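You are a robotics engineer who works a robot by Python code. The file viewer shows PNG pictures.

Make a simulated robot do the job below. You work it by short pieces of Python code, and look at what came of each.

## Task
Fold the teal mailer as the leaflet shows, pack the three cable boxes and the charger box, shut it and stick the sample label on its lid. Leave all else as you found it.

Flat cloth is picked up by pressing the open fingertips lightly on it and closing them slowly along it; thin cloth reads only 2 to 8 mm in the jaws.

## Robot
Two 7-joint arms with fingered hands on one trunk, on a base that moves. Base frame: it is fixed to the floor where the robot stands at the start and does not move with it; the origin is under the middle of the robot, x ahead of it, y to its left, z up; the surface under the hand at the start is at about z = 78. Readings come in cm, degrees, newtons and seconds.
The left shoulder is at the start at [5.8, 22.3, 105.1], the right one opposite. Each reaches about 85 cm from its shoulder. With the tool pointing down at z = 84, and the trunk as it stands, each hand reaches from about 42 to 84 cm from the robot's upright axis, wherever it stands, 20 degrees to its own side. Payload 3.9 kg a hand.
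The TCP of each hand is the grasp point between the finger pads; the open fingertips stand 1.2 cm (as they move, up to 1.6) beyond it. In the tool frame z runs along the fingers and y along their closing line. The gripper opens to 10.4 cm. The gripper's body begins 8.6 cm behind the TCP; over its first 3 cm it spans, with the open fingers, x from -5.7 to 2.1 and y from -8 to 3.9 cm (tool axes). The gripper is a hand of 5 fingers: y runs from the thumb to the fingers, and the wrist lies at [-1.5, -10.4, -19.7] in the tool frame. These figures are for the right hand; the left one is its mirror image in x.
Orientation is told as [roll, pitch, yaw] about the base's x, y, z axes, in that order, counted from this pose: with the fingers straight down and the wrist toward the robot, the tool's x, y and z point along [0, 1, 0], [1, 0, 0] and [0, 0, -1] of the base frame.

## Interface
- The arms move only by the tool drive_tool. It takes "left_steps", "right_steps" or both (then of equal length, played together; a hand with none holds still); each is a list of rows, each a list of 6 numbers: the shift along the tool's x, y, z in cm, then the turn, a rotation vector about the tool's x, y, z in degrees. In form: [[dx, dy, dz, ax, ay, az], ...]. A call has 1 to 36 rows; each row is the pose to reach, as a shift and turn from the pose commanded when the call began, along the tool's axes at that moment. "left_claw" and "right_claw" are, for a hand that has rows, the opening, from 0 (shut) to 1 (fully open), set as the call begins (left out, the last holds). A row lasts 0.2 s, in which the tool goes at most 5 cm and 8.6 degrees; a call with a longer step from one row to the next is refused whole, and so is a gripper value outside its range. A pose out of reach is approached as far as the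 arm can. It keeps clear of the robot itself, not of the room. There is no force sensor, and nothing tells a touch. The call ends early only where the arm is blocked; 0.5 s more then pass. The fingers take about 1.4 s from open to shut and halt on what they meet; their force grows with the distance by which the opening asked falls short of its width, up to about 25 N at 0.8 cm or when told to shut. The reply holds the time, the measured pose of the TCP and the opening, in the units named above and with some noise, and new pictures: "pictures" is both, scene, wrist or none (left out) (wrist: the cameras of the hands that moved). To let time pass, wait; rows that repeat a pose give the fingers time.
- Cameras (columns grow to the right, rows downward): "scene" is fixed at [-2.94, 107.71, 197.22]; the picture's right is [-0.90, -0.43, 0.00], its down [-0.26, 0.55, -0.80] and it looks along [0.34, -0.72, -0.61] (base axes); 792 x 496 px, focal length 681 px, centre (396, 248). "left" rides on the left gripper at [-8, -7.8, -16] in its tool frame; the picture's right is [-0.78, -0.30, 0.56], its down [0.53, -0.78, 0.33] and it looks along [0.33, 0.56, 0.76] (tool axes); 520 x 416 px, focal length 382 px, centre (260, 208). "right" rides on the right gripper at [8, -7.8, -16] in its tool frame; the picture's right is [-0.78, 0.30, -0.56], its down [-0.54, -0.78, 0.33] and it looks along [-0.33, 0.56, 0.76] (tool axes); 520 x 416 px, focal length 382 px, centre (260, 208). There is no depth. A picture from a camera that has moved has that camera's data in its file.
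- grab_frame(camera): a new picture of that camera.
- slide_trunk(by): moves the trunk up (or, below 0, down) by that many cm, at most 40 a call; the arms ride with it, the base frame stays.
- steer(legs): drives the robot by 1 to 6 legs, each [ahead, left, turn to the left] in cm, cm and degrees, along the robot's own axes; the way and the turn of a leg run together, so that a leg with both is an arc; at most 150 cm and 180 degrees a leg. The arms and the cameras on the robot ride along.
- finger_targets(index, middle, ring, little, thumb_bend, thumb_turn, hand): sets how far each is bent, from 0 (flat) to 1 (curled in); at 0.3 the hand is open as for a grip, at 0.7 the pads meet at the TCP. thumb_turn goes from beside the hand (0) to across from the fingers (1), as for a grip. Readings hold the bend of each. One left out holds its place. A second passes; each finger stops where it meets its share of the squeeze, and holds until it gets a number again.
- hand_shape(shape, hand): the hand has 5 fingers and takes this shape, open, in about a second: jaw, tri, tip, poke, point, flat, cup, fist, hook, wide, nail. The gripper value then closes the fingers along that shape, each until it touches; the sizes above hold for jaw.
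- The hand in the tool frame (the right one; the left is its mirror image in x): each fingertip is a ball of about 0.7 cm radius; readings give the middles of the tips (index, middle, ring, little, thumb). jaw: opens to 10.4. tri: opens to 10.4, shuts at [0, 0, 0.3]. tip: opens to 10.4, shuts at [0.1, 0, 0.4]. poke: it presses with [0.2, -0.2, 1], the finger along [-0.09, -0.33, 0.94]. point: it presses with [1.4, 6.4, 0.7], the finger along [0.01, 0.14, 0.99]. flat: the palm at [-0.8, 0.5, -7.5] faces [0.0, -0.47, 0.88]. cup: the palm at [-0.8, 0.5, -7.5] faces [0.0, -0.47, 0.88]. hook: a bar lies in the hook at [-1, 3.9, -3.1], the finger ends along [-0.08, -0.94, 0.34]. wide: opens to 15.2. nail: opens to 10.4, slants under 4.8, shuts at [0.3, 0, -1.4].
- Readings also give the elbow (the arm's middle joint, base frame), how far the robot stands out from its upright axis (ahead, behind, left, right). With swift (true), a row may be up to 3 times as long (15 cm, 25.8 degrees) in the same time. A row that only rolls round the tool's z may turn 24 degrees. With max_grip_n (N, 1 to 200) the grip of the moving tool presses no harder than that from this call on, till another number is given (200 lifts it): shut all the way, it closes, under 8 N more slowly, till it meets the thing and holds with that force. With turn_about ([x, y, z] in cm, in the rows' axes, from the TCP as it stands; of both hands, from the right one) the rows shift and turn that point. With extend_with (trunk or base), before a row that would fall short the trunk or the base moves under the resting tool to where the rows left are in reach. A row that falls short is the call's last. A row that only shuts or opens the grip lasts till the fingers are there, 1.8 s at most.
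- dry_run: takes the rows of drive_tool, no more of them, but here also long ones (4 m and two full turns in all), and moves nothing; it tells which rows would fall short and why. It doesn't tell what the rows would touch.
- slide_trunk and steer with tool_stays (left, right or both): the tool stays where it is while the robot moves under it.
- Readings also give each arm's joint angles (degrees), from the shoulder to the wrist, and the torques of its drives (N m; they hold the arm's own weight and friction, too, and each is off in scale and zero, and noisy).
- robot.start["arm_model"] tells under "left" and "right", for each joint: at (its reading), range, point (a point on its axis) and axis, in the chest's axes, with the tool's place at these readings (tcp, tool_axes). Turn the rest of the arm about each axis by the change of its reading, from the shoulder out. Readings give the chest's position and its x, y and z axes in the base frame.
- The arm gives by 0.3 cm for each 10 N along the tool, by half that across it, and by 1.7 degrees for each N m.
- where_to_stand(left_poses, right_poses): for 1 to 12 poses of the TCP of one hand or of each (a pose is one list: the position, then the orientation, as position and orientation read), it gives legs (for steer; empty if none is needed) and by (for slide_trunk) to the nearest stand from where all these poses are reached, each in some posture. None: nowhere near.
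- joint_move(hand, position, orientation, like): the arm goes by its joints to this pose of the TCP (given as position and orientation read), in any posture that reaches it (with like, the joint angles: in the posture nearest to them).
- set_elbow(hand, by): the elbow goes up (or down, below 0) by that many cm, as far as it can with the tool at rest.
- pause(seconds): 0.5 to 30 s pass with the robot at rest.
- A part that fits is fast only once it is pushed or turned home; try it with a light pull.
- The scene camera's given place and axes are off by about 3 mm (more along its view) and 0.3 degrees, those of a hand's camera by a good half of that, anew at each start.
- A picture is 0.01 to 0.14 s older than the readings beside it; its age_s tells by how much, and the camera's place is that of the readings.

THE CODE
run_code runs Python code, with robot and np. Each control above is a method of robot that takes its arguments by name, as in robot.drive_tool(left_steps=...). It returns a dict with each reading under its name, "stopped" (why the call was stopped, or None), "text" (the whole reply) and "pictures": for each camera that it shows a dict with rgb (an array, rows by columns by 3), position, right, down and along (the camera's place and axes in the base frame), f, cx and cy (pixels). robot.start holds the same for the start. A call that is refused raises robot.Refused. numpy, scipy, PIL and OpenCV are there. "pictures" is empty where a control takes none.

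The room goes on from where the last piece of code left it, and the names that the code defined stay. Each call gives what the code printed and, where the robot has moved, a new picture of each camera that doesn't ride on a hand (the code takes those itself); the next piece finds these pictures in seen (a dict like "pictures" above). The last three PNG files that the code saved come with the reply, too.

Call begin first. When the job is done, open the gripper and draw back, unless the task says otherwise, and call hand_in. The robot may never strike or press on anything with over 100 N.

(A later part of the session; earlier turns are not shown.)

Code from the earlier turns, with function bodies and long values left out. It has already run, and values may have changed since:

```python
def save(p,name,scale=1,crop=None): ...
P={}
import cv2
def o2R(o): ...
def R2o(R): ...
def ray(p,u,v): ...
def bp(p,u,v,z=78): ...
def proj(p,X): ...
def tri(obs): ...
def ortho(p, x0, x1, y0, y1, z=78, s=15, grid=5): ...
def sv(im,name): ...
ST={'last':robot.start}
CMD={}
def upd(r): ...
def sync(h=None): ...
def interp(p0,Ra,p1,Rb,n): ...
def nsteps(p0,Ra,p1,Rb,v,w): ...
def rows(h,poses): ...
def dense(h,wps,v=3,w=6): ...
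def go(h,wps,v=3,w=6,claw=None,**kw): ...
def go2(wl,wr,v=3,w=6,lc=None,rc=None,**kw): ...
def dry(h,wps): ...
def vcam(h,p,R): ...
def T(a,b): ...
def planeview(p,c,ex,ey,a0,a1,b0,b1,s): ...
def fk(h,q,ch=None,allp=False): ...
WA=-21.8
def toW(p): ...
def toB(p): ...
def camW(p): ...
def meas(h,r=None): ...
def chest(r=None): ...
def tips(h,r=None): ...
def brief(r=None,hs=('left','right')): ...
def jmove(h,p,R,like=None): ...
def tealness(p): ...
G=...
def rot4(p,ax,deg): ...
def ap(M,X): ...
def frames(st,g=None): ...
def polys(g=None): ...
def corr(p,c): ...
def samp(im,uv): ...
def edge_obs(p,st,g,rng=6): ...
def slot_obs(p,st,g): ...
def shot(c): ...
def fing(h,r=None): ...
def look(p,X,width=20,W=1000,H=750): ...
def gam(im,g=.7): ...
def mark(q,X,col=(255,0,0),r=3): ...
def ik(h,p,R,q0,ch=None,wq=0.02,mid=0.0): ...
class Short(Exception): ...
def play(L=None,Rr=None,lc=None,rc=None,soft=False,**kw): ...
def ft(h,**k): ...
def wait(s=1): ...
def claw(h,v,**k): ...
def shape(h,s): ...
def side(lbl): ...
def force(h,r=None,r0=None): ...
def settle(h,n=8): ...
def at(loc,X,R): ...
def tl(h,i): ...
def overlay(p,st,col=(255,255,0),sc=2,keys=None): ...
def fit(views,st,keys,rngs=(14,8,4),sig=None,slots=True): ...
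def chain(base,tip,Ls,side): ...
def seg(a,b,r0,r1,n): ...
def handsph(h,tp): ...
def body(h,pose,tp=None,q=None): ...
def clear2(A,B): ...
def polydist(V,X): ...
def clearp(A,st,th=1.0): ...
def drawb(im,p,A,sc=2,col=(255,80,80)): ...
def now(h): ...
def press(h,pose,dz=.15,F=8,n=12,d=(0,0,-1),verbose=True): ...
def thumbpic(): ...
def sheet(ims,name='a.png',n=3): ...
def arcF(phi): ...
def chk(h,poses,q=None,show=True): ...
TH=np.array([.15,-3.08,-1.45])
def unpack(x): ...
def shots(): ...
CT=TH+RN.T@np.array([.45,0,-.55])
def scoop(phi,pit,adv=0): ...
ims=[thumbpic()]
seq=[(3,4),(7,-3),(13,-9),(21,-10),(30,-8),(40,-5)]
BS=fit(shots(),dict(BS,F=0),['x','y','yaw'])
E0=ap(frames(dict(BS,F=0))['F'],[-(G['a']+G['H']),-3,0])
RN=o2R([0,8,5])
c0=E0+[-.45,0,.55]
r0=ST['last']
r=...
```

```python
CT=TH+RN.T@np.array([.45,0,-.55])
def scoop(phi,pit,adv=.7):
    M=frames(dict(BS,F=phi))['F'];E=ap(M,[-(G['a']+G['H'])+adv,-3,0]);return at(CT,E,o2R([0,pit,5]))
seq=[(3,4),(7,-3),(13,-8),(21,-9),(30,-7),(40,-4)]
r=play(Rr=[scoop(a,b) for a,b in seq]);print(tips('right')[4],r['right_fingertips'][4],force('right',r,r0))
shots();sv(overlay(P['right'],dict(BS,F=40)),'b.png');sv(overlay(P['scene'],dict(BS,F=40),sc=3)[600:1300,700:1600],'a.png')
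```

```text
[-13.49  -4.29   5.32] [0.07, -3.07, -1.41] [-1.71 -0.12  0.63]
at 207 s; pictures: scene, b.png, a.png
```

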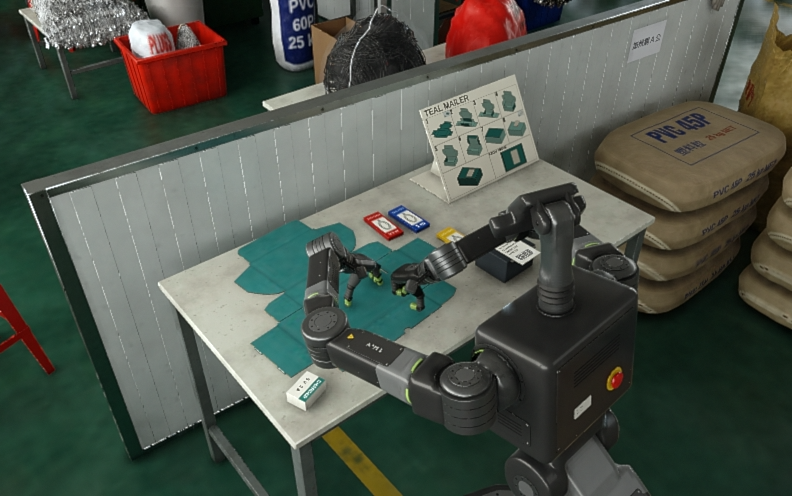

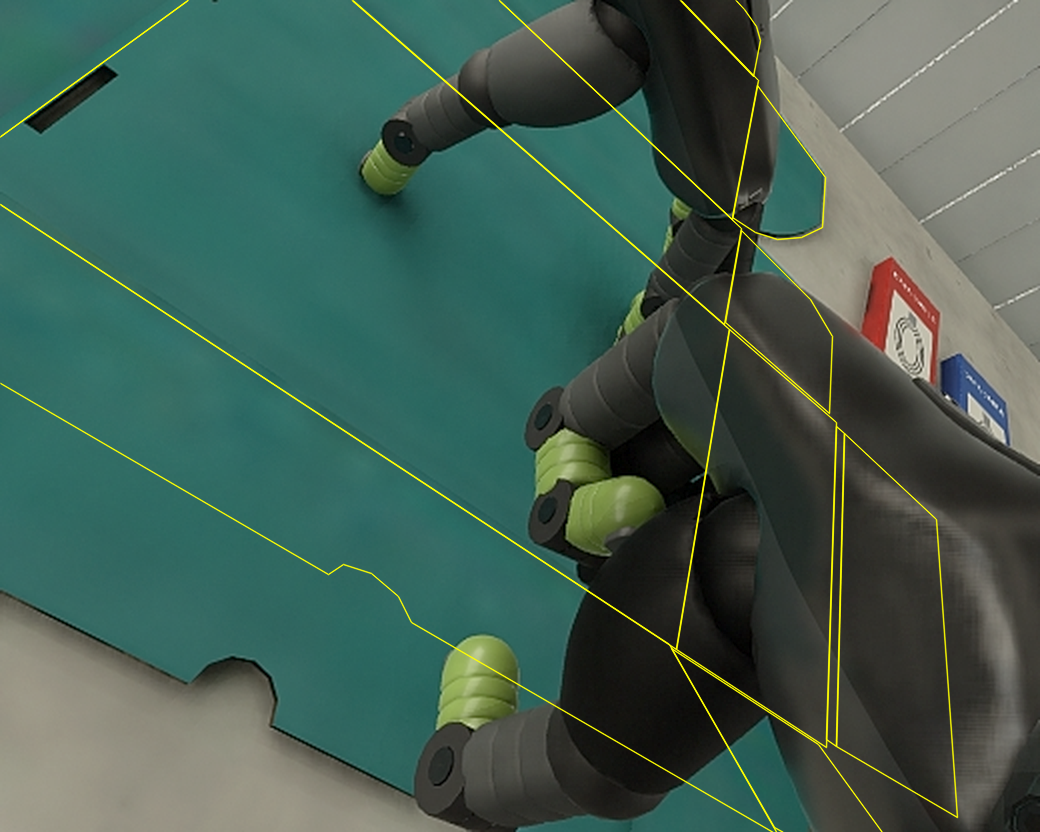

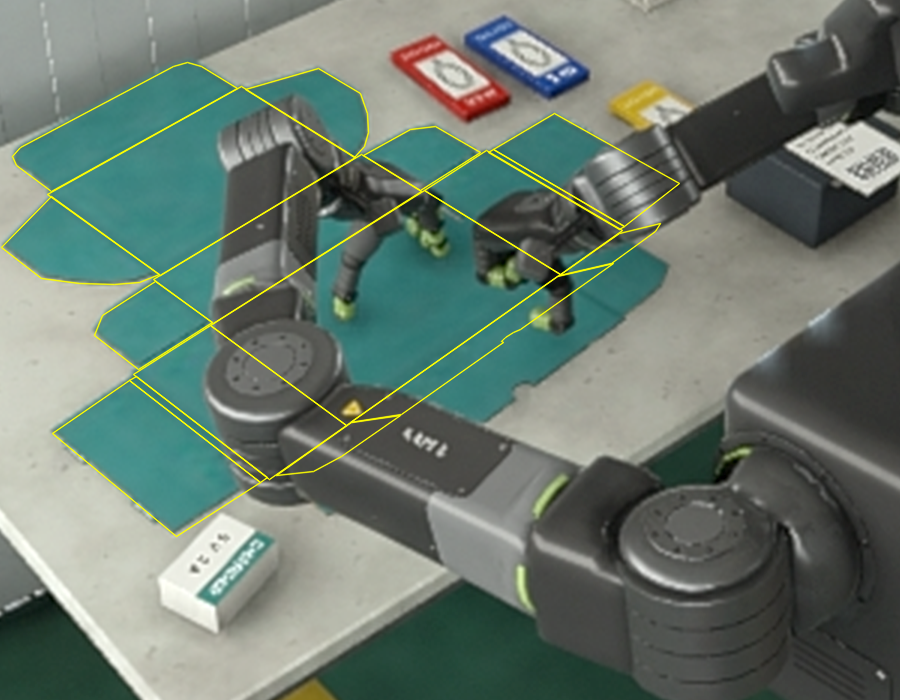

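```python
go('right',[at(TH,(-17.0,-4.4,4),RN)]);BS=fit(shots(),dict(BS,F=0),['x','y','yaw'])
print(force('left',ST['last'],ST['r0left']))
def engage(Fx=7):
    global r0
    E0=ap(frames(dict(BS,F=0))['F'],[-(G['a']+G['H']),-3,0]);c0=E0+[-.45,0,.6]
    go('right',[at(TH,c0+[-1.0,0,1.2],RN),at(TH,c0+[-1.0,0,.5],RN)],v=1);r0=ST['last']
    go('right',[at(TH,c0+[-1.0,0,0],RN)],v=.3)
    for d in [0,.3,.5,.7,.9]:
        r=go('right',[at(TH,c0+[d,0,0],RN)],v=.4);f=force('right',r,r0)
        print(d,tips('right')[4],r['right_fingertips'][4],f)
        if f[0]<-Fx: break
    return d
d=engage();ims=[]
for seq in [[(2,0),(4,-12)],[(6,-24)],[(9,-34)],[(11.5,-42)],[(14,-49)],[(17,-55)]]:
    r=go('right',[scoop(a,b,d) for a,b in seq],v=1,w=4)
    print(seq,tips('right')[4],r['right_fingertips'][4],meas('right')[0]-CMD['right'][0],force('right',r,r0),tips('left')[0]);ims.append(thumbpic())
sheet(ims,n=3);brief()
```

```text
[(19, 1), (30, 1), (155, 0)] med 0.20 {'x': 1.49, 'y': -0.41, 'yaw': 3.09, 'z': 0.19, 'F': 0}
[ 1.54  0.48 17.29]
0 [-15.7   -4.55   0.9 ] [0.07, -3.17, -1.38] [-2.21 -1.04  4.05]
0.3 [-15.43  -4.45   1.  ] [0.01, -3.17, -1.43] [-4.69 -1.61  6.81]
0.5 [-15.45  -4.39   0.93] [-0.03, -3.36, -1.38] [-7.65 -2.32  7.42]
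[(2, 0), (4, -12)] [-15.79  -4.34   0.95] [0.08, -3.41, -1.45] [-0.37  0.06 -0.08] [-7.84 -1.32  0.7 ] [ 2.29 -7.43  1.08]
[(6, -24)] [-15.74  -4.2    0.89] [0.16, -3.43, -1.22] [-0.37  0.12  0.  ] [-8.74 -0.87 -0.69] [ 2.12 -7.47  1.12]
[(9, -34)] [-15.8   -4.32   1.38] [0.07, -3.36, -1.41] [-0.46  0.08  0.04] [-6.44 -0.36 -1.63] [ 2.12 -7.41  1.06]
[(11.5, -42)] [-15.68  -4.24   1.66] [0.07, -3.24, -1.39] [-0.51  0.14  0.03] [-5.93  0.6  -0.06] [ 2.11 -7.45  1.03]
[(14, -49)] [-15.63  -4.26   1.95] [0.07, -3.24, -1.39] [-0.54  0.12  0.08] [-3.71  1.58  0.4 ] [ 2.26 -7.28  1.01]
[(17, -55)] [-14.93  -4.29   2.28] [0.15, -3.07, -1.45] [-0.05 -0.   -0.02] [ 7.78  2.29 -1.63] [ 2.3  -7.5   1.23]
t=224.5 
 l p=[ 2.4  -1.75  1.4 ] o=[  0.8  -1.7 -84.5] op=9.21 err=[ 0.4  -0.25  1.5 ] aerr=1.9 j=[ 90  13 -82  54 108 -62 -52] el=[-22  27  22]
 r p=[-11.98  -4.18   3.95] o=[ -0.1 -54.7   5.1] op=3.56 err=[-0.05 -0.   -0.02] aerr=0.3 j=[  77   27 -113  126  -36 -103  102] el=[-26 -36  15]
at 225 s; pictures: scene, a.png
```

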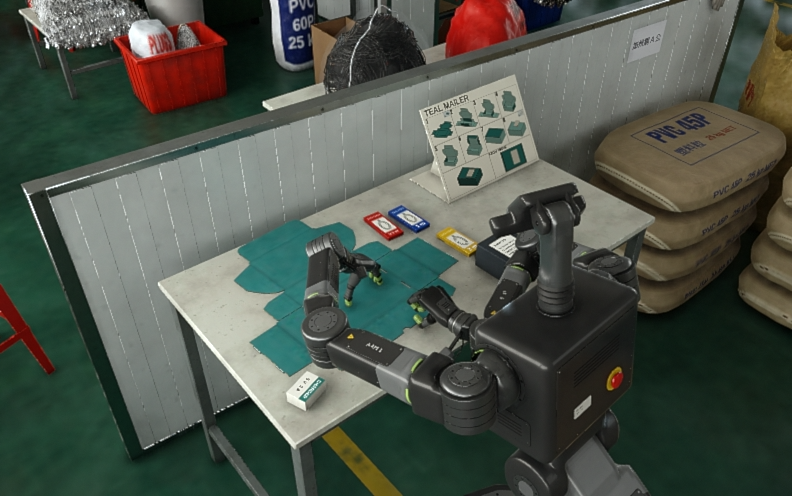

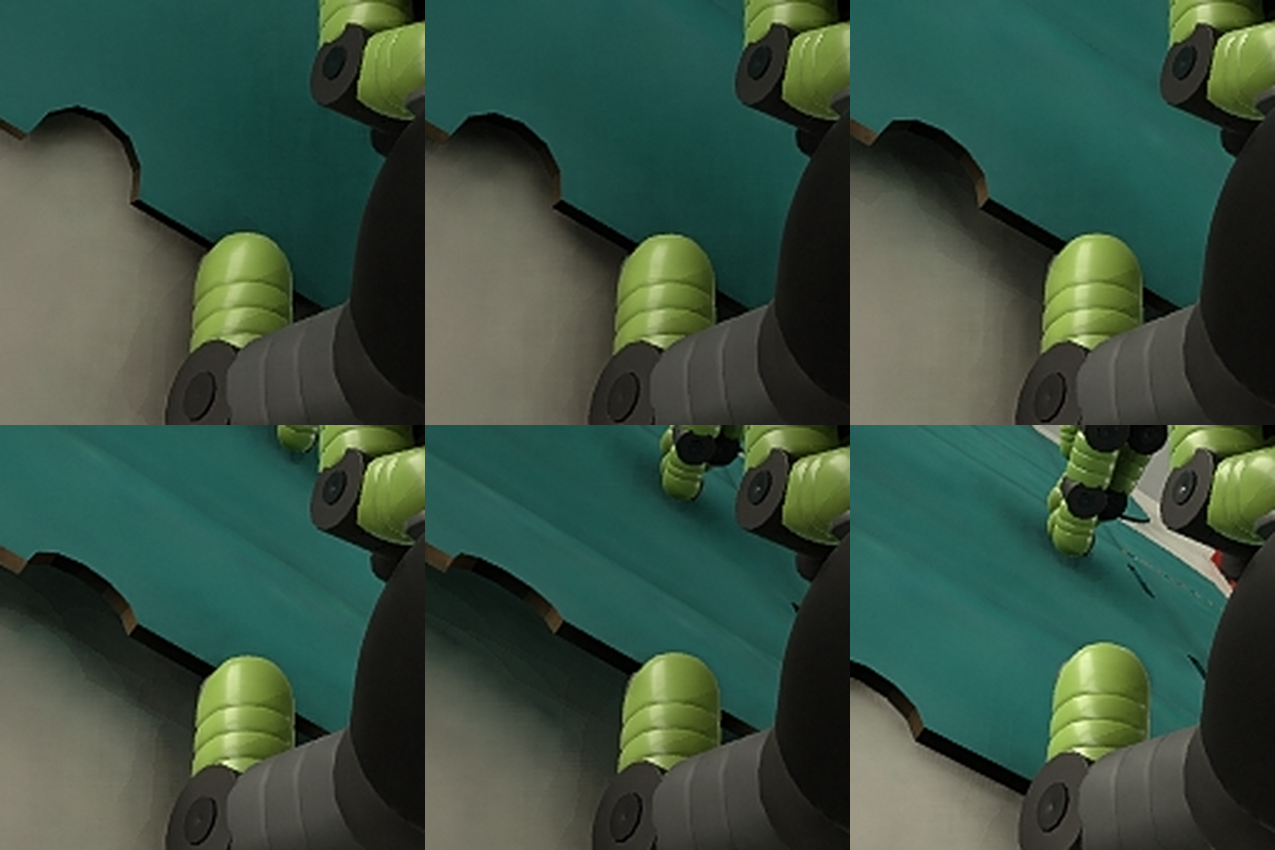

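```python
go2([((2,-1.5,8),None),((-12,26,18),o2R([0,0,-30]))],[at(TH,(-16,-5,8),o2R([0,-45,5])),((-12,-22,22),o2R([0,-10,15]))]);brief()
C1=shot('left');go('left',[((-18,36,14),o2R([0,10,-50]))]);C2=shot('left');brief()
save(C1,'a.png',2);save(C2,'b.png',2);S=shot('scene');sv(ortho(S,-30,50,-60,45,z=0,s=12),'c.png')
```

```text
t=230.1 
 l p=[-11.85  26.03  18.13] o=[  0.3  -0.4 -29.9] op=10.08 err=[0.15 0.03 0.13] aerr=0.5 j=[111  72 -84 116  90 -68  17] el=[-42  52  30]
 r p=[-11.93 -21.91  21.92] o=[ 0.  -9.6 14.8] op=3.56 err=[ 0.07  0.09 -0.08] aerr=0.4 j=[108  66 -75 127  73 -74  49] el=[-39 -52  31]
t=232.0 
 l p=[-17.78  35.98  14.25] o=[  0.3   9.9 -49.6] op=10.08 err=[ 0.22 -0.02  0.25] aerr=0.5 j=[106  83 -83 110 106 -77 -22] el=[-48  54  29]
 r p=[-12.1  -21.96  21.79] o=[-0.1 -9.6 14.8] op=3.56 err=[-0.1   0.04 -0.21] aerr=0.5 j=[108  66 -75 127  73 -74  49] el=[-39 -52  31]
at 232 s; pictures: scene, a.png, b.png, c.png
```

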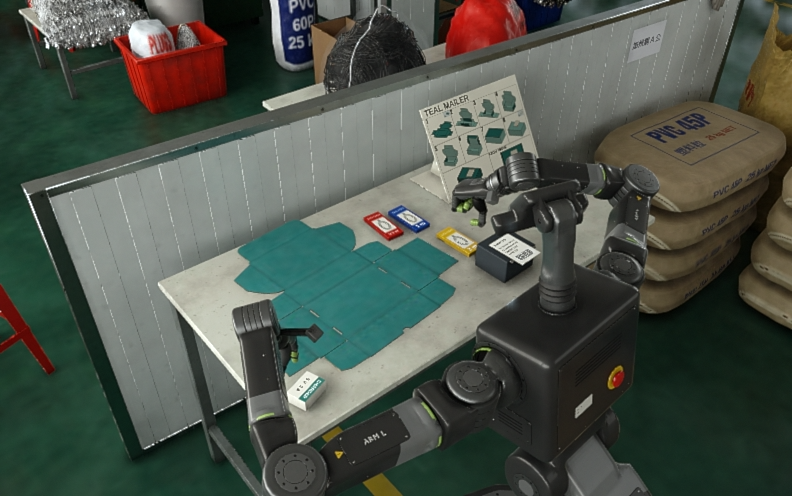

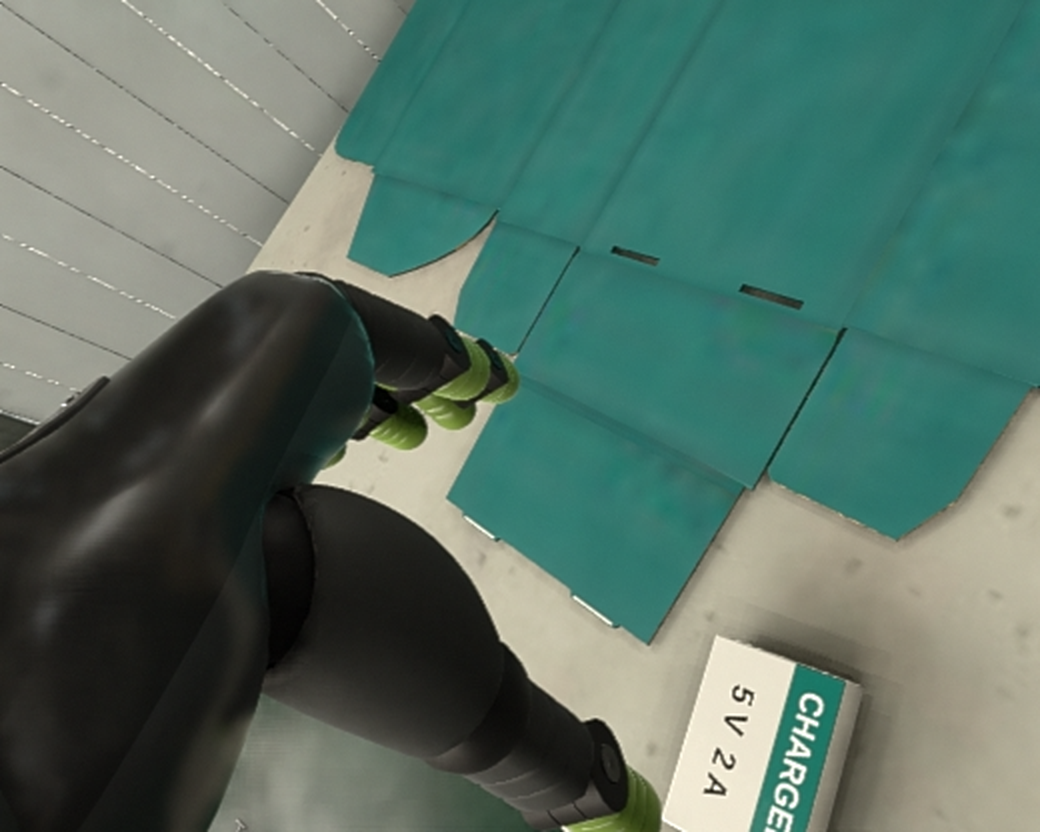

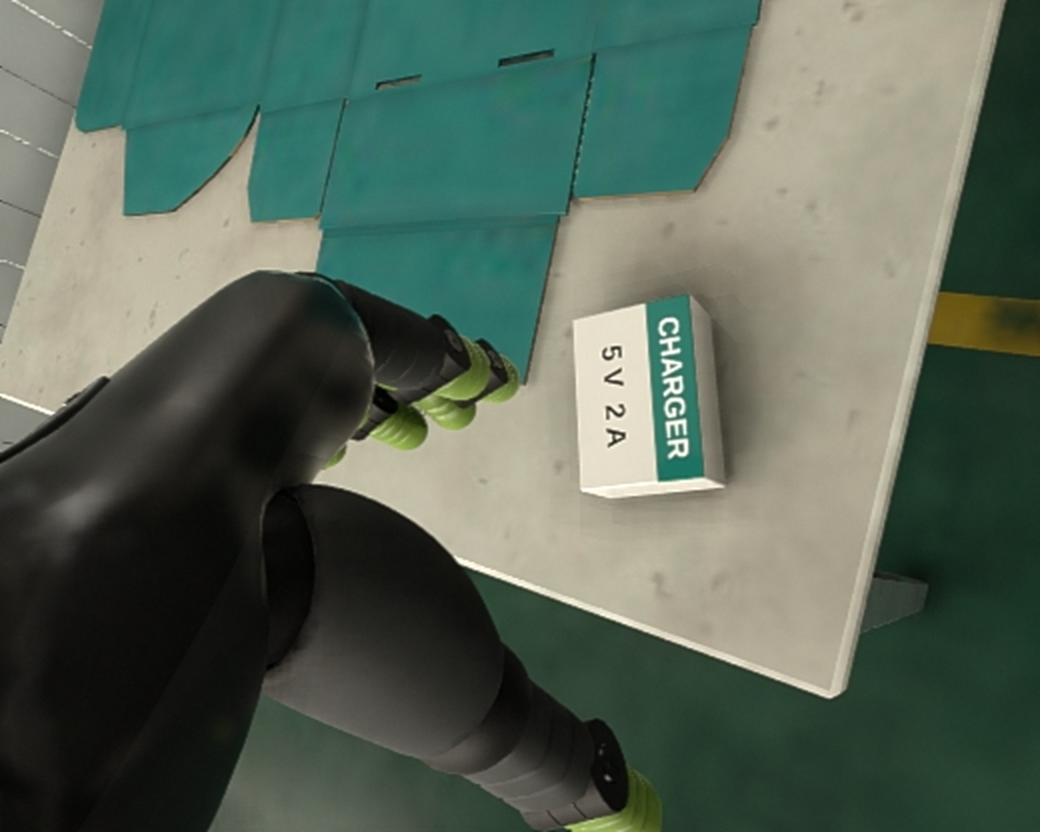

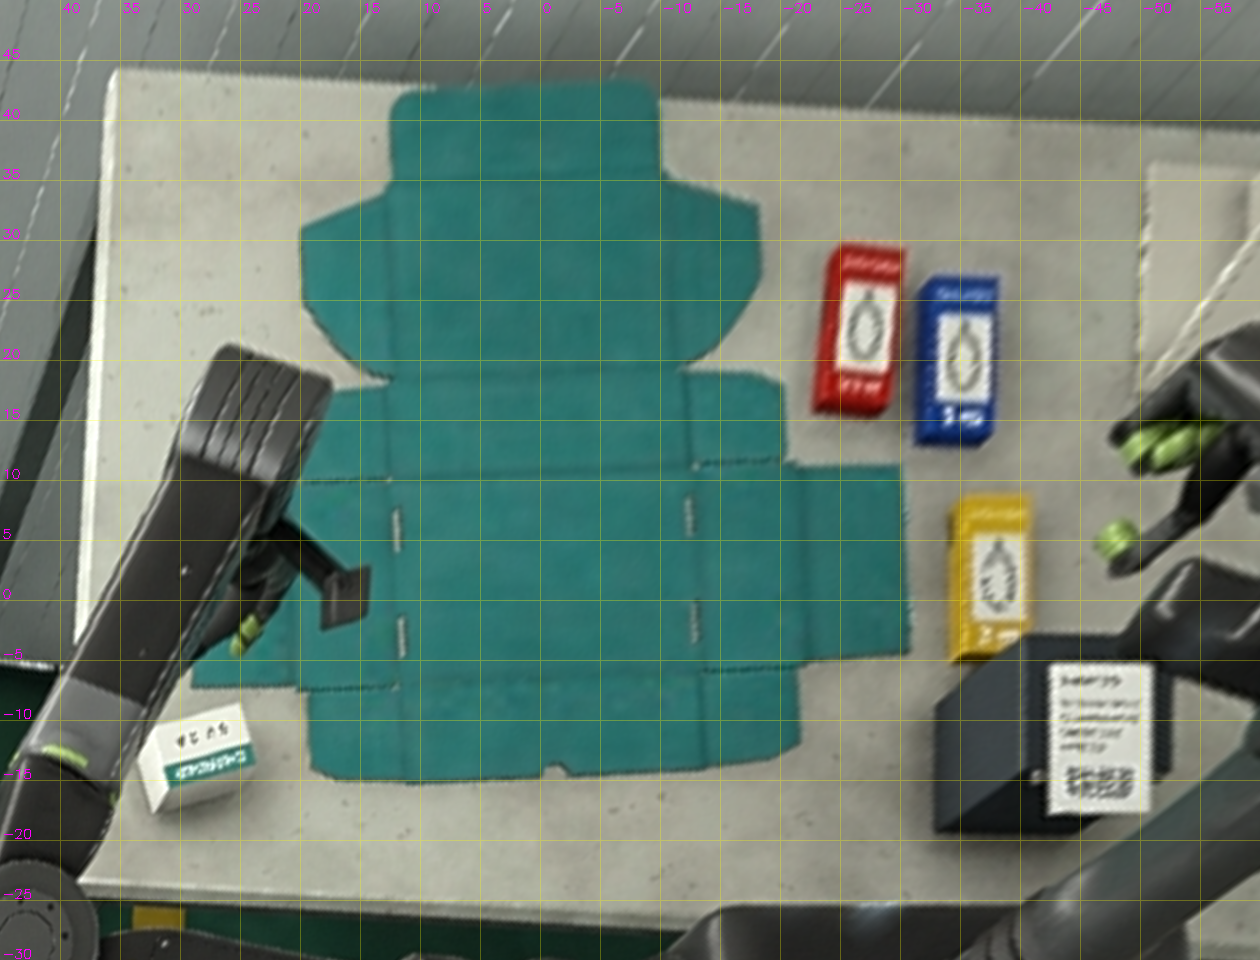

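```python
a=tri([(C1,717/2,637/2),(C2,573/2,319/2)]);b=tri([(C1,847/2,679/2),(C2,690/2,295/2)]);print(a,b)
z=(a[0][2]+b[0][2])/2
CH=np.array([bp(C2,u/2,v/2,z) for u,v in [(573,319),(690,295),(705,477),(580,489)]]);print(CH,CH.mean(0),np.linalg.norm(CH-np.roll(CH,1,0),axis=1))
d=(CH[1]-CH[0]+CH[2]-CH[3]);print(np.degrees(np.arctan2(d[1],d[0])))
print('table',bp(C2,832/2,694/2,0),bp(C2,1000/2,0,0),bp(C2,460/2,558/2,0))
print(ST['last']['stands out'],toW(list(ST['last']['robot x, y, heading'][:2])+[0]))
```

```text
(array([-11.46,  26.74,   3.52]), [0.0068231841387279245, 0.006823184138727471]) (array([-16.09,  25.22,   2.81]), [0.024931902067781887, 0.024931902067790716])
[[-11.26  26.64   3.17]
 [-16.26  25.33   3.17]
 [-18.22  32.36   3.17]
 [-13.23  33.72   3.17]] [-14.74  29.51   3.17] [7.35 5.17 7.3  5.18]
-164.99684273347495
table [-23.36  39.15   0.  ] [-25.15  11.87   0.  ] [-6.05 38.08  0.  ]
[50.7, 42.2, 61.1, 58.4] [-59.6   -0.41 -78.  ]
at 232 s; pictures: none, as the robot has not moved
```

```python
shape('left','tri');RC=o2R([0,0,-75]);c=np.array([-14.75,29.5,0])-RC@np.array([0.2,0,0])
go('left',[(c+[0,0,9],RC)]);settle('left');fing('left');sv(overlay(shot('left'),BS),'a.png')
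go('left',[(c+[0,0,1.9],RC)],v=1.5);claw('left',.45,max_grip_n=8);wait(.8);fing('left');brief(hs=['left'])
go('left',[(c+[0,0,8],RC)],v=1.2);fing('left');save(shot('left'),'b.png',2)
```

```text
left tri op 10.26 bend [0.3, 0.3, 0.95, 0.96, 0.3, 0.97] tips [[-0.77, 5.77, 0.31], [0.88, 5.92, 0.39], [2.55, -0.68, -5.52], [3.71, -0.91, -6.12], [0.01, -5.86, 0.19]]
left tri op 7.0 bend [0.42, 0.43, 1.0, 1.0, 0.44, 0.99] tips [[-0.9, 4.28, 0.4], [0.78, 4.2, 0.34], [2.54, -0.58, -6.52], [3.62, -0.57, -7.0], [0.05, -4.18, 0.28]]
t=238.9 
 l p=[-15.07  29.48   1.96] o=[  0.3  -0.1 -74.7] op=7.00 err=[-0.12  0.03  0.06] aerr=0.4 j=[ 92  75 -92 104 116 -58 -56] el=[-43  53  26]
left tri op 6.99 bend [0.43, 0.43, 1.0, 1.0, 0.44, 0.99] tips [[-0.79, 4.28, 0.38], [0.78, 4.2, 0.34], [2.51, -0.51, -6.6], [3.62, -0.57, -7.0], [0.05, -4.18, 0.28]]
at 241 s; pictures: scene, a.png, b.png
```

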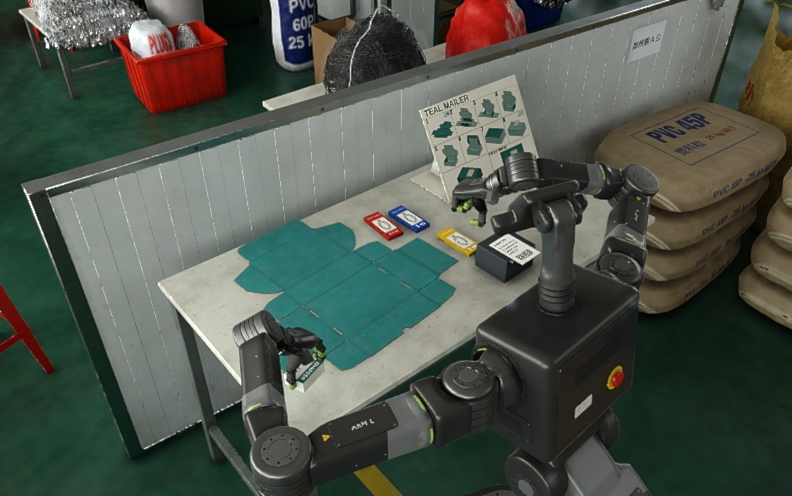

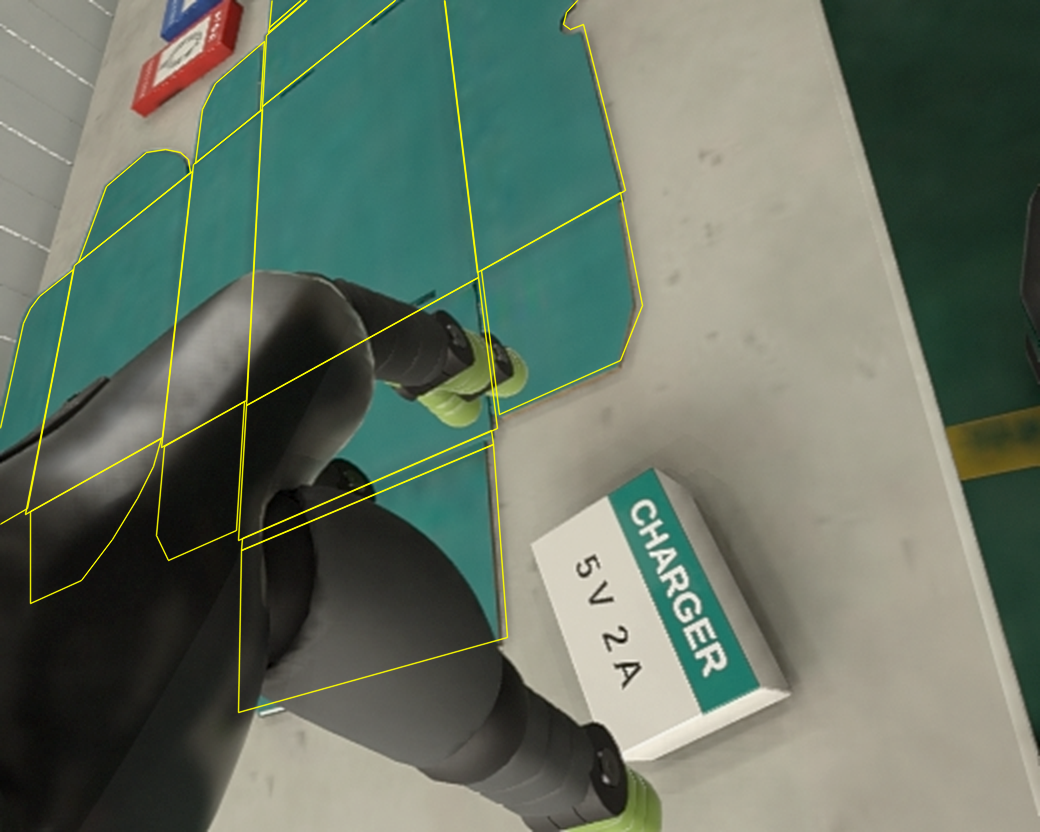

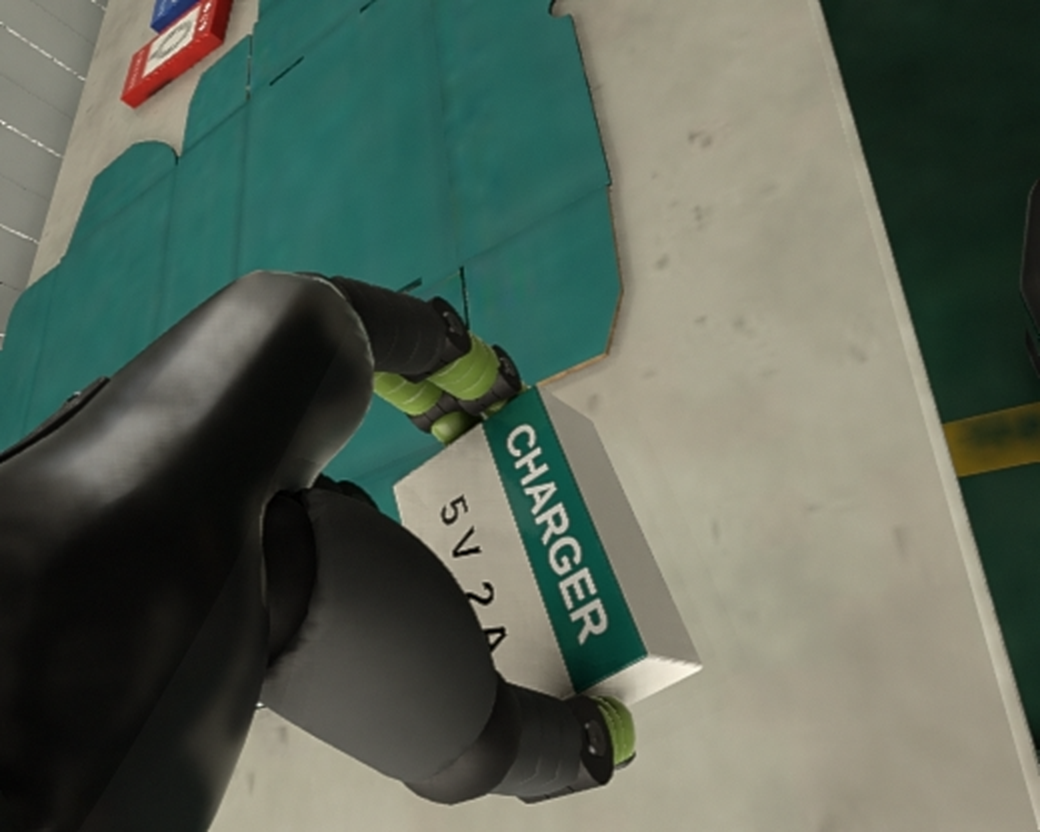

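```python
def steer(legs,**k):
    r=upd(robot.steer(legs=legs,**k));sync()
    if r['stopped']: print('STOPPED',r['stopped'])
    print('robot at',toW(list(r['robot x, y, heading'][:2])+[78]),r['robot x, y, heading'][2]-WA);return r
steer([[11,0,0]])
RP=o2R([0,0,0]);chk('left',[((22,29.5,8),RP),((22,29.5,1.9),RP)]);print(dry('left',[((22,29.5,8),RP),((22,29.5,1.9),RP)]))
```

```text
robot at [-48.55  -0.12   0.  ] 0.10000000000000142
   [22.  29.5  8. ] [0. 0. 0.] [ 98.  40. -87.  64.  71. -58.  29.] 0.0 [-17.  42.  27.]
   [22.  29.5  1.9] [0. 0. 0.] [ 88.  39. -80.  63.  64. -55.  29.] 0.0 [-17.  41.  23.]
every row is in reach
left fingertips at the last pose, as now bent (base frame): [[96.2, 9.4, 79.5], [96.7, 11.0, 79.5], [93.1, 14.4, 86.5], [93.4, 15.4, 86.9], [88.6, 13.3, 79.6]]
at 242 s; pictures: scene
```

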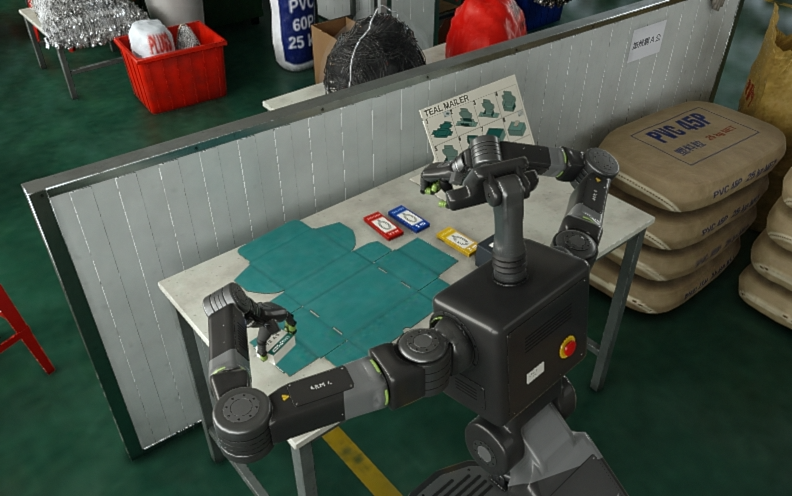

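```python
go('left',[((25,29.5,8),RP),((25,29.5,3),RP)],v=2.5);go('left',[((25,29.5,1.8),RP)],v=.4);brief(hs=['left'])
claw('left',.95);wait(1);go('left',[((25,29.5,10),RP),((8,20,16),o2R([0,0,-45]))],v=2.5)
steer([[-15,0,0]]);shape('left','jaw');claw('left',1,max_grip_n=200);settle('left')
BS=fit(shots(),dict(BS,F=0),['x','y','yaw']);brief()
```

```text
t=246.7 
 l p=[24.98 29.61  1.88] o=[ 0.2 -0.1  0. ] op=6.98 err=[-0.02  0.11  0.08] aerr=0.2 j=[ 96  34 -96  52  78 -47  25] el=[-15  38  26]
robot at [-63.87  -0.46   0.  ] 0.10000000000000142
[(46, 2), (75, 2), (176, 3)] med 0.33 {'x': 1.63, 'y': -0.27, 'yaw': 2.6, 'z': 0.19, 'F': 0}
t=257.8 
 l p=[-6.54 20.12 15.93] o=[  0.   -0.1 -44.9] op=9.69 err=[-0.05 -0.01  0.03] aerr=0.1 j=[109  53 -88  94  98 -62  -4] el=[-37  47  31]
 r p=[-15.76 -21.92  21.76] o=[-0.1 -9.6 14.8] op=3.56 err=[-0.04  0.    0.02] aerr=0.0 j=[109  66 -75 127  73 -75  49] el=[-43 -52  30]
at 258 s; pictures: scene
```

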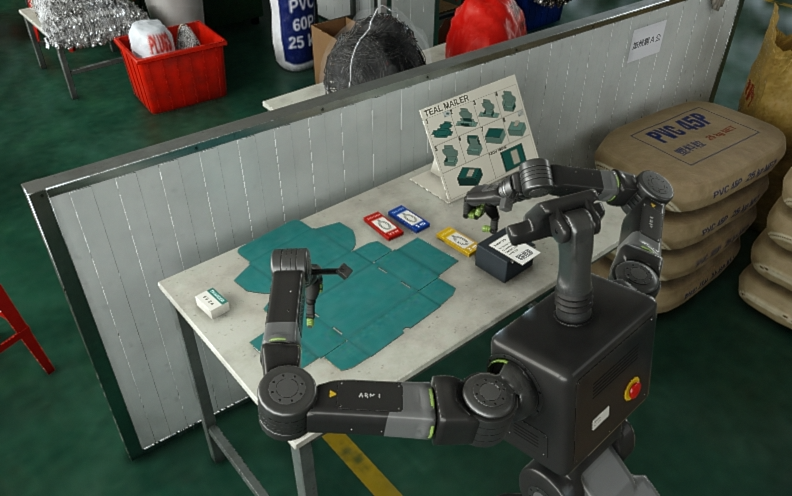

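```python
def Bm(st=None): return frames(dict(st or BS,z=0))['base']
def inB(p,R,st=None):
    M=Bm(st);return (ap(M,p),M[:3,:3]@R)
HL=((3.5,3.5,1.6),o2R([0,0,-75]))
p,R=inB(*HL);go('left',[(p+[0,0,5],R)]);press('left',(p,R),dz=.2,F=5)
zc=CMD['left'][0][2];TG=dict(x=-14,y=2,yaw=0,z=.19)
pp,R2=inB(*HL,st=TG);pp[2]=zc
go('left',[(pp,R2)],v=.8);brief(hs=['left']);print(force('left',ST['last'],ST['r0left']))
BS=fit(shots(),TG,['x','y','yaw'])
```

```text
0.20 [ 0.06 -0.03  0.21] [1.23 1.21 1.64 3.54 1.52] [0.16 0.66 0.44]
  0.40 [-0.01 -0.03  0.25] [1.08 1.06 1.49 3.39 1.35] [ 0.97 -0.17  0.76]
  0.60 [ 0.02 -0.07  0.4 ] [1.06 1.04 1.48 3.38 1.27] [0.87 0.35 3.87]
  0.80 [ 0.04 -0.06  0.52] [1.   1.12 1.42 3.31 1.17] [0.06 1.02 6.61]
t=271.8 
 l p=[-10.28   5.39   1.31] o=[  0.5  -1.  -74.5] op=9.73 err=[ 0.22 -0.11  0.51] aerr=1.2 j=[ 91  37 -90  92  98 -49 -25] el=[-31  40  24]
[ 3.04 -0.   10.87]
[(5, 0), (4, 0), (19, 0)] med 0.43 {'x': -12.99, 'y': -0.29, 'yaw': 3.75, 'z': 0.19}
at 272 s; pictures: scene
```

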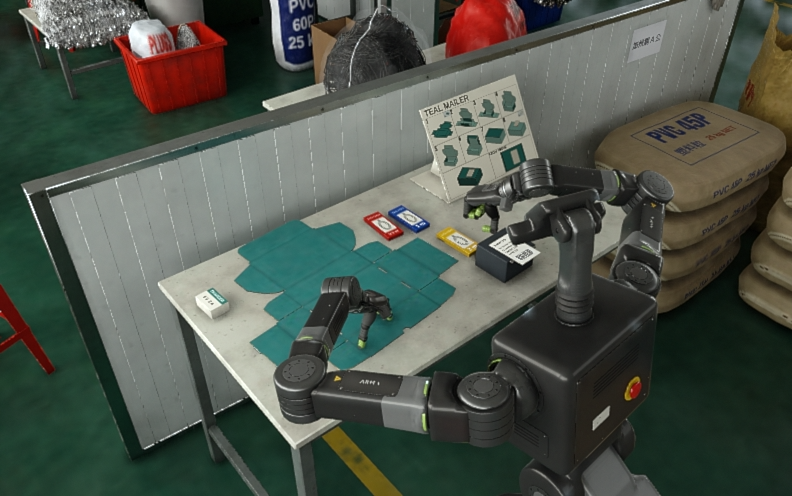

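```python
go('left',[(CMD['left'][0]+[0,0,5],None),((4,24,12),o2R([0,-5,-15]))]);shape('left','poke');shape('right','poke');settle('left');settle('right')
BS=fit(shots(),dict(x=1.63,y=-.27,yaw=2.6,z=.19),['x','y','yaw'])
IL=tl('left',0);IR=tl('right',0);RL=o2R([0,-8,-10]);RR=o2R([0,-8,10])
a=ap(Bm(),[9.6,26,0]);b=ap(Bm(),[9.6,-26,0]);print(a,b)
chk('left',[at(IL,a+[0,0,.7],RL),at(IL,a+[-17,2,.7],RL)]);chk('right',[at(IR,b+[0,0,.7],RR),at(IR,b+[-17,2,.7],RR)])
go2([at(IL,a+[0,0,5],RL)],[at(IR,b+[0,0,5],RR)]);brief()
for h,X in(('left',a),('right',b)):
    im=overlay(shot(h),BS);u=proj(P[h],X)*2;cv2.circle(im,(int(u[0]),int(u[1])),8,(255,0,0),2);sv(im,h[0]+'.png')
```

```text
[(57, 1), (62, 2), (158, 4)] med 0.43 {'x': 1.56, 'y': -0.4, 'yaw': 3.07, 'z': 0.19}
[ 9.75 26.08  0.  ] [ 12.54 -25.85   0.  ]
   [ 9.6 26.4  1. ] [  0.  -8. -10.] [ 87.  38. -84.  63.  67. -42.  22.] 0.0 [-31.  41.  22.]
   [-7.4 28.4  1. ] [  0.  -8. -10.] [ 78.  66. -79. 109.  48. -49.  46.] 0.0 [-43.  51.  22.]
   [ 12.5 -26.    1. ] [ 0. -8. 10.] [ 85.  31. -77.  51.  68. -43.  14.] 0.0 [-29. -38.  21.]
   [ -4.5 -24.    1. ] [ 0. -8. 10.] [ 76.  56. -75. 105.  45. -55.  48.] 0.0 [-39. -49.  20.]
t=285.3 
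 l p=[ 9.73 26.42  5.43] o=[-0.3 -8.3 -9.9] op=0.02 err=[0.1  0.03 0.13] aerr=0.4 j=[ 97  40 -93  66  74 -42  24] el=[-31  42  26]
 r p=[ 12.5  -25.97   5.5 ] o=[ 0.2 -8.1  9.8] op=0.00 err=[-0.04  0.08  0.21] aerr=0.3 j=[ 92  33 -82  55  71 -46  17] el=[-29 -39  24]
at 285 s; pictures: scene, l.png, r.png
```

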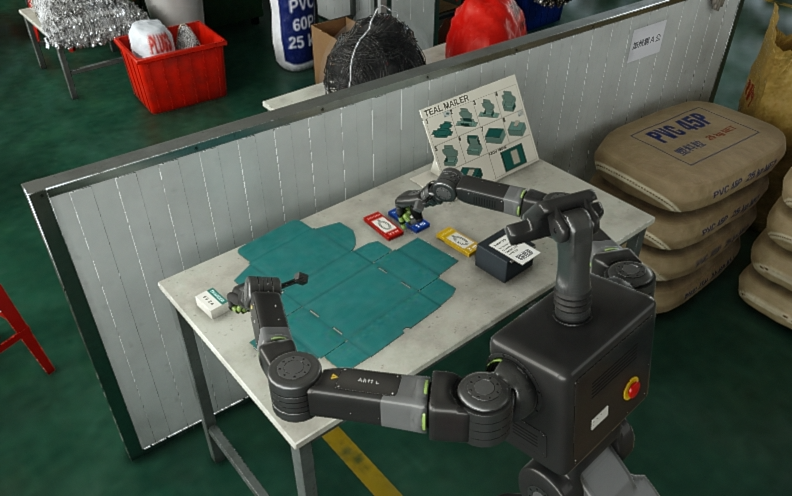

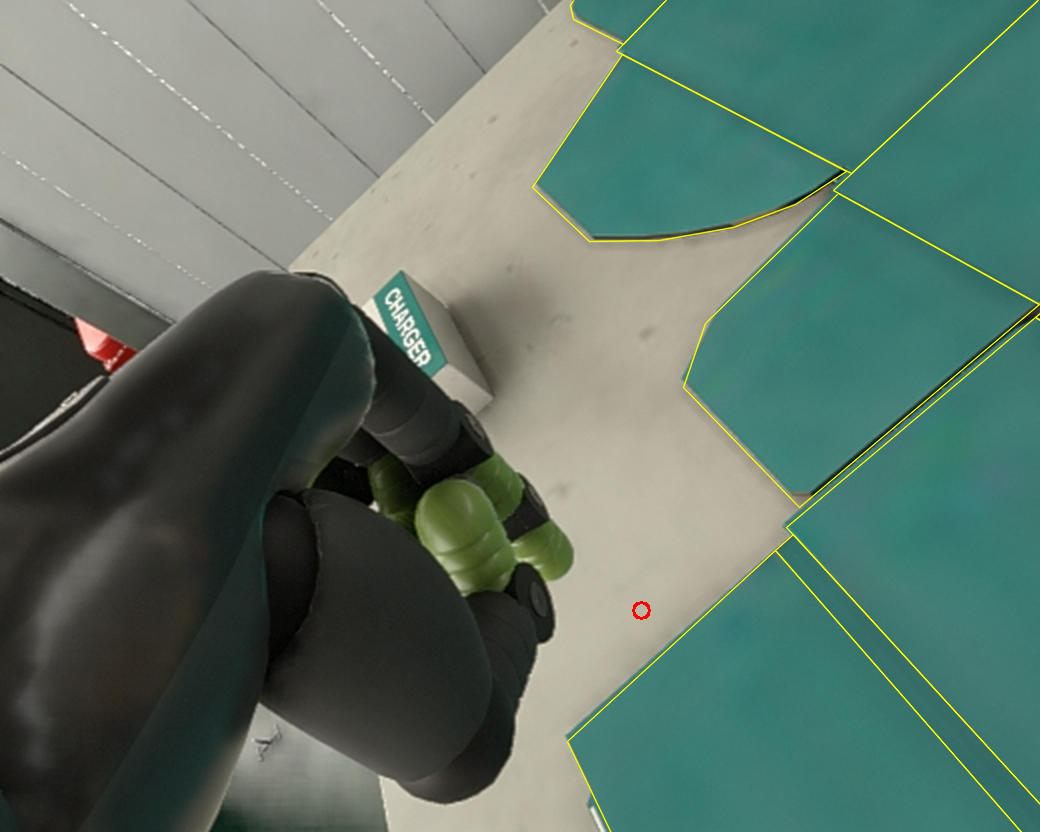

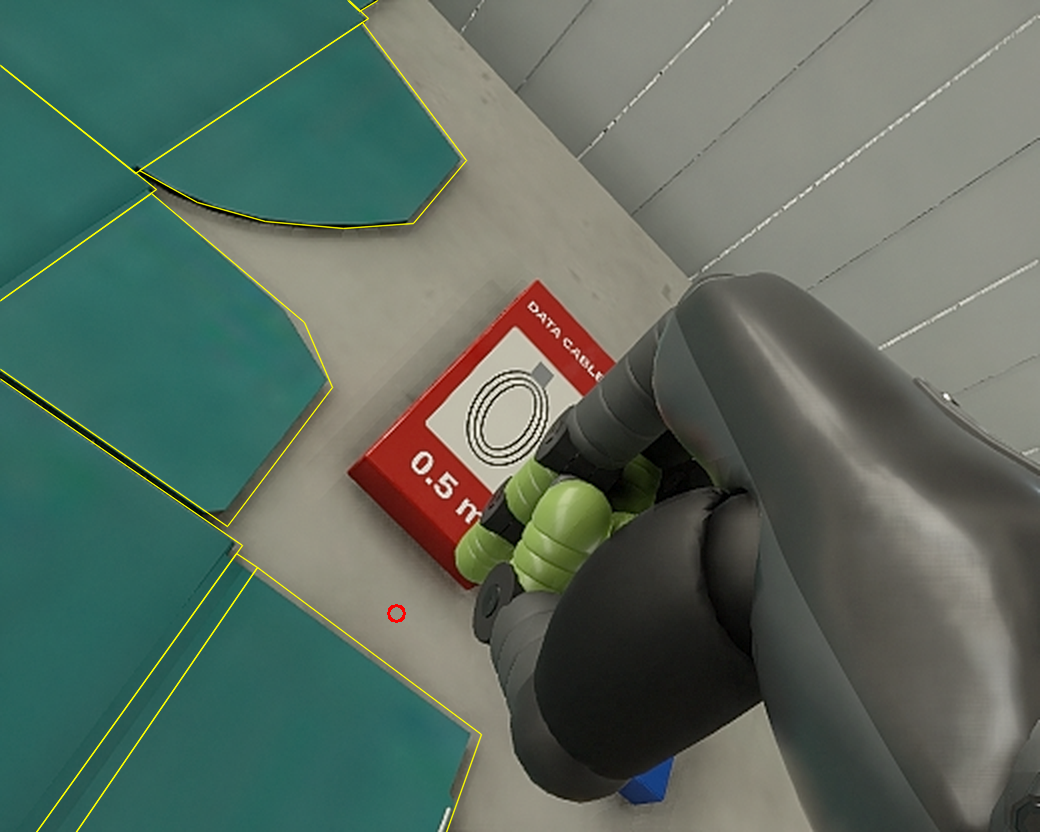

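```python
a=a+[-.2,0,0];b=b+[-.3,0,0]
go2([at(IL,a+[0,0,1.6],RL)],[at(IR,b+[0,0,1.6],RR)],v=1.2)
print(press('left',at(IL,a+[0,0,1.1],RL),dz=.15,F=2,n=6));print(press('right',at(IR,b+[0,0,1.1],RR),dz=.15,F=2,n=6))
za=(CMD['left'][0]+RL@IL)[2];zb=(CMD['right'][0]+RR@IR)[2];print(za,zb)
ta=ap(Bm(TG),[8.55,26,0]);tb_=ap(Bm(TG),[8.55,-26,0])
ma=(a+ta)/2;mb=(b+tb_)/2
go2([at(IL,ma+[0,0,za],RL)],[at(IR,mb+[0,0,zb],RR)],v=.7);print(tips('left')[0],tips('right')[0],force('left',ST['last'],ST['r0left']),force('right',ST['last'],ST['r0right']))
BS=fit(shots(),dict(x=-5.7,y=.6,yaw=1.5,z=.19),['x','y','yaw'],rngs=(24,14,8,4))
```

```text
0.15 [-0.02 -0.08  0.15] [1.1  6.   6.71 7.31 5.4 ] [ 0.91 -0.62 -1.35]
  0.30 [-0.03 -0.22  0.24] [1.04 5.94 6.65 7.25 5.34] [ 0.71  0.14 -0.88]
  0.45 [ 0.15 -0.08  0.13] [0.78 5.68 6.39 6.99 5.08] [ 0.14  0.02 -0.9 ]
  0.60 [ 0.12 -0.09  0.25] [0.73 5.65 6.37 6.97 5.05] [ 1.15 -0.34  0.89]
  0.75 [-0.01 -0.08  0.38] [0.76 5.63 6.34 6.95 5.03] [1.99 0.68 2.01]
[1.99 0.68 2.01]
  0.15 [0.13 0.2  0.12] [1.11 5.94 6.71 7.38 5.37] [ 0.06 -0.24  0.44]
  0.30 [0.17 0.09 0.18] [1.02 5.85 6.62 7.29 5.28] [0.46 0.08 0.18]
  0.45 [ 0.12 -0.04  0.24] [0.93 5.76 6.53 7.2  5.19] [ 1.31  0.22 -0.46]
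  0.60 [ 0.25 -0.05  0.16] [0.73 5.53 6.3  6.97 4.96] [ 1.86  0.34 -0.03]
  0.75 [ 0.29 -0.06  0.29] [0.66 5.5  6.28 6.94 4.93] [ 0.8  -0.8   2.67]
[ 0.8  -0.8   2.67]
0.35 0.35
[ 1.69 27.07  0.7 ] [  3.42 -24.8    0.66] [ 1.82 -0.85  5.31] [0.78 0.55 6.68]
[(33, 0), (13, 0), (182, 4)] med 0.24 {'x': -5.76, 'y': 0.35, 'yaw': 2.15, 'z': 0.19}
at 299 s; pictures: scene
```

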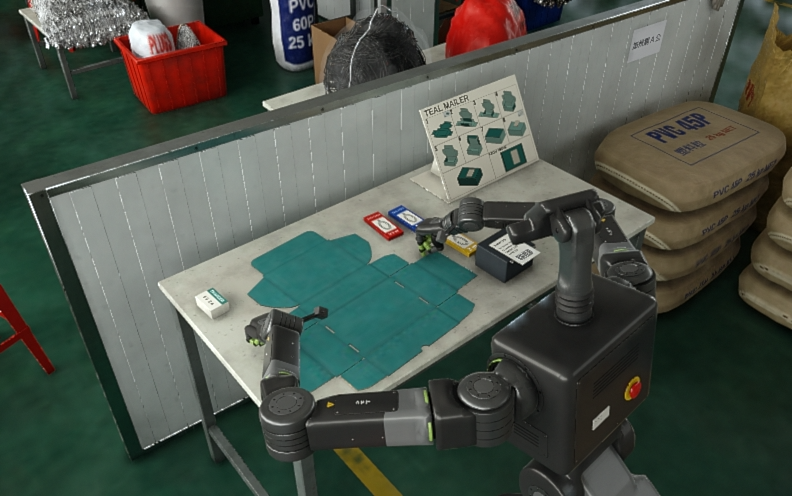

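```python
go2([at(IL,ta+[-.1,0,.48],RL)],[at(IR,tb_+[-.3,0,.48],RR)],v=.7);print(tips('left')[0],tips('right')[0])
go2([at(IL,ta+[1,0,3],RL),at(IL,ta+[0,-6,18],o2R([0,0,-35]))],[at(IR,tb_+[1,0,3],RR),at(IR,tb_+[0,6,20],o2R([0,0,30]))],v=2)
steer([[-10,0,0]]);shape('left','jaw');shape('right','flat');settle('right');settle('left')
V=shots();BS=fit(V,dict(x=-14,y=1.3,yaw=0,z=.19),['x','y','yaw'],rngs=(24,14,8,4))
for v in V: fit([v],BS,['x','y','yaw'])
sv(overlay(V[0],BS),'a.png');brief();fing('right')
```

```text
[-5.57 28.02  0.76] [ -4.88 -24.     0.69]
STOPPED stopped in leg 1: the robot was blocked (the scanner: something stands in the base's way); the commanded pose is now the measured one
robot at [-69.22  -0.65   0.  ] -0.3000000000000007
[(56, 1), (59, 1), (112, 4)] med 0.37 {'x': -14.07, 'y': 1.34, 'yaw': -0.01, 'z': 0.19}
[(61, 1)] med 0.58 {'x': -14.09, 'y': 1.31, 'yaw': 0.02, 'z': 0.19}
[(53, 1)] med 0.29 {'x': -14.02, 'y': 1.46, 'yaw': -0.22, 'z': 0.19}
[(113, 4)] med 0.09 {'x': -13.95, 'y': 1.28, 'yaw': -0.14, 'z': 0.19}
t=313.5 
 l p=[-11.57  22.18  18.37] o=[  0.2  -0.2 -34.9] op=10.37 err=[0. 0. 0.] aerr=0.0 j=[112  54 -88  94  94 -64   6] el=[-43  47  32]
 r p=[-11.49 -18.16  20.48] o=[-0.2 -0.5 30. ] op=0.00 err=[0. 0. 0.] aerr=0.1 j=[105  47 -76  95  84 -73  20] el=[-40 -45  31]
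right flat op 0.0 bend [0.02, 0.0, 0.0, 0.0, 0.7, 0.0] tips [[1.09, 9.29, -2.02], [-1.04, 10.72, -2.02], [-3.3, 9.71, -2.41], [-5.5, 7.62, -3.61], [4.18, 5.59, -4.66]]
at 313 s; pictures: scene, a.png
```

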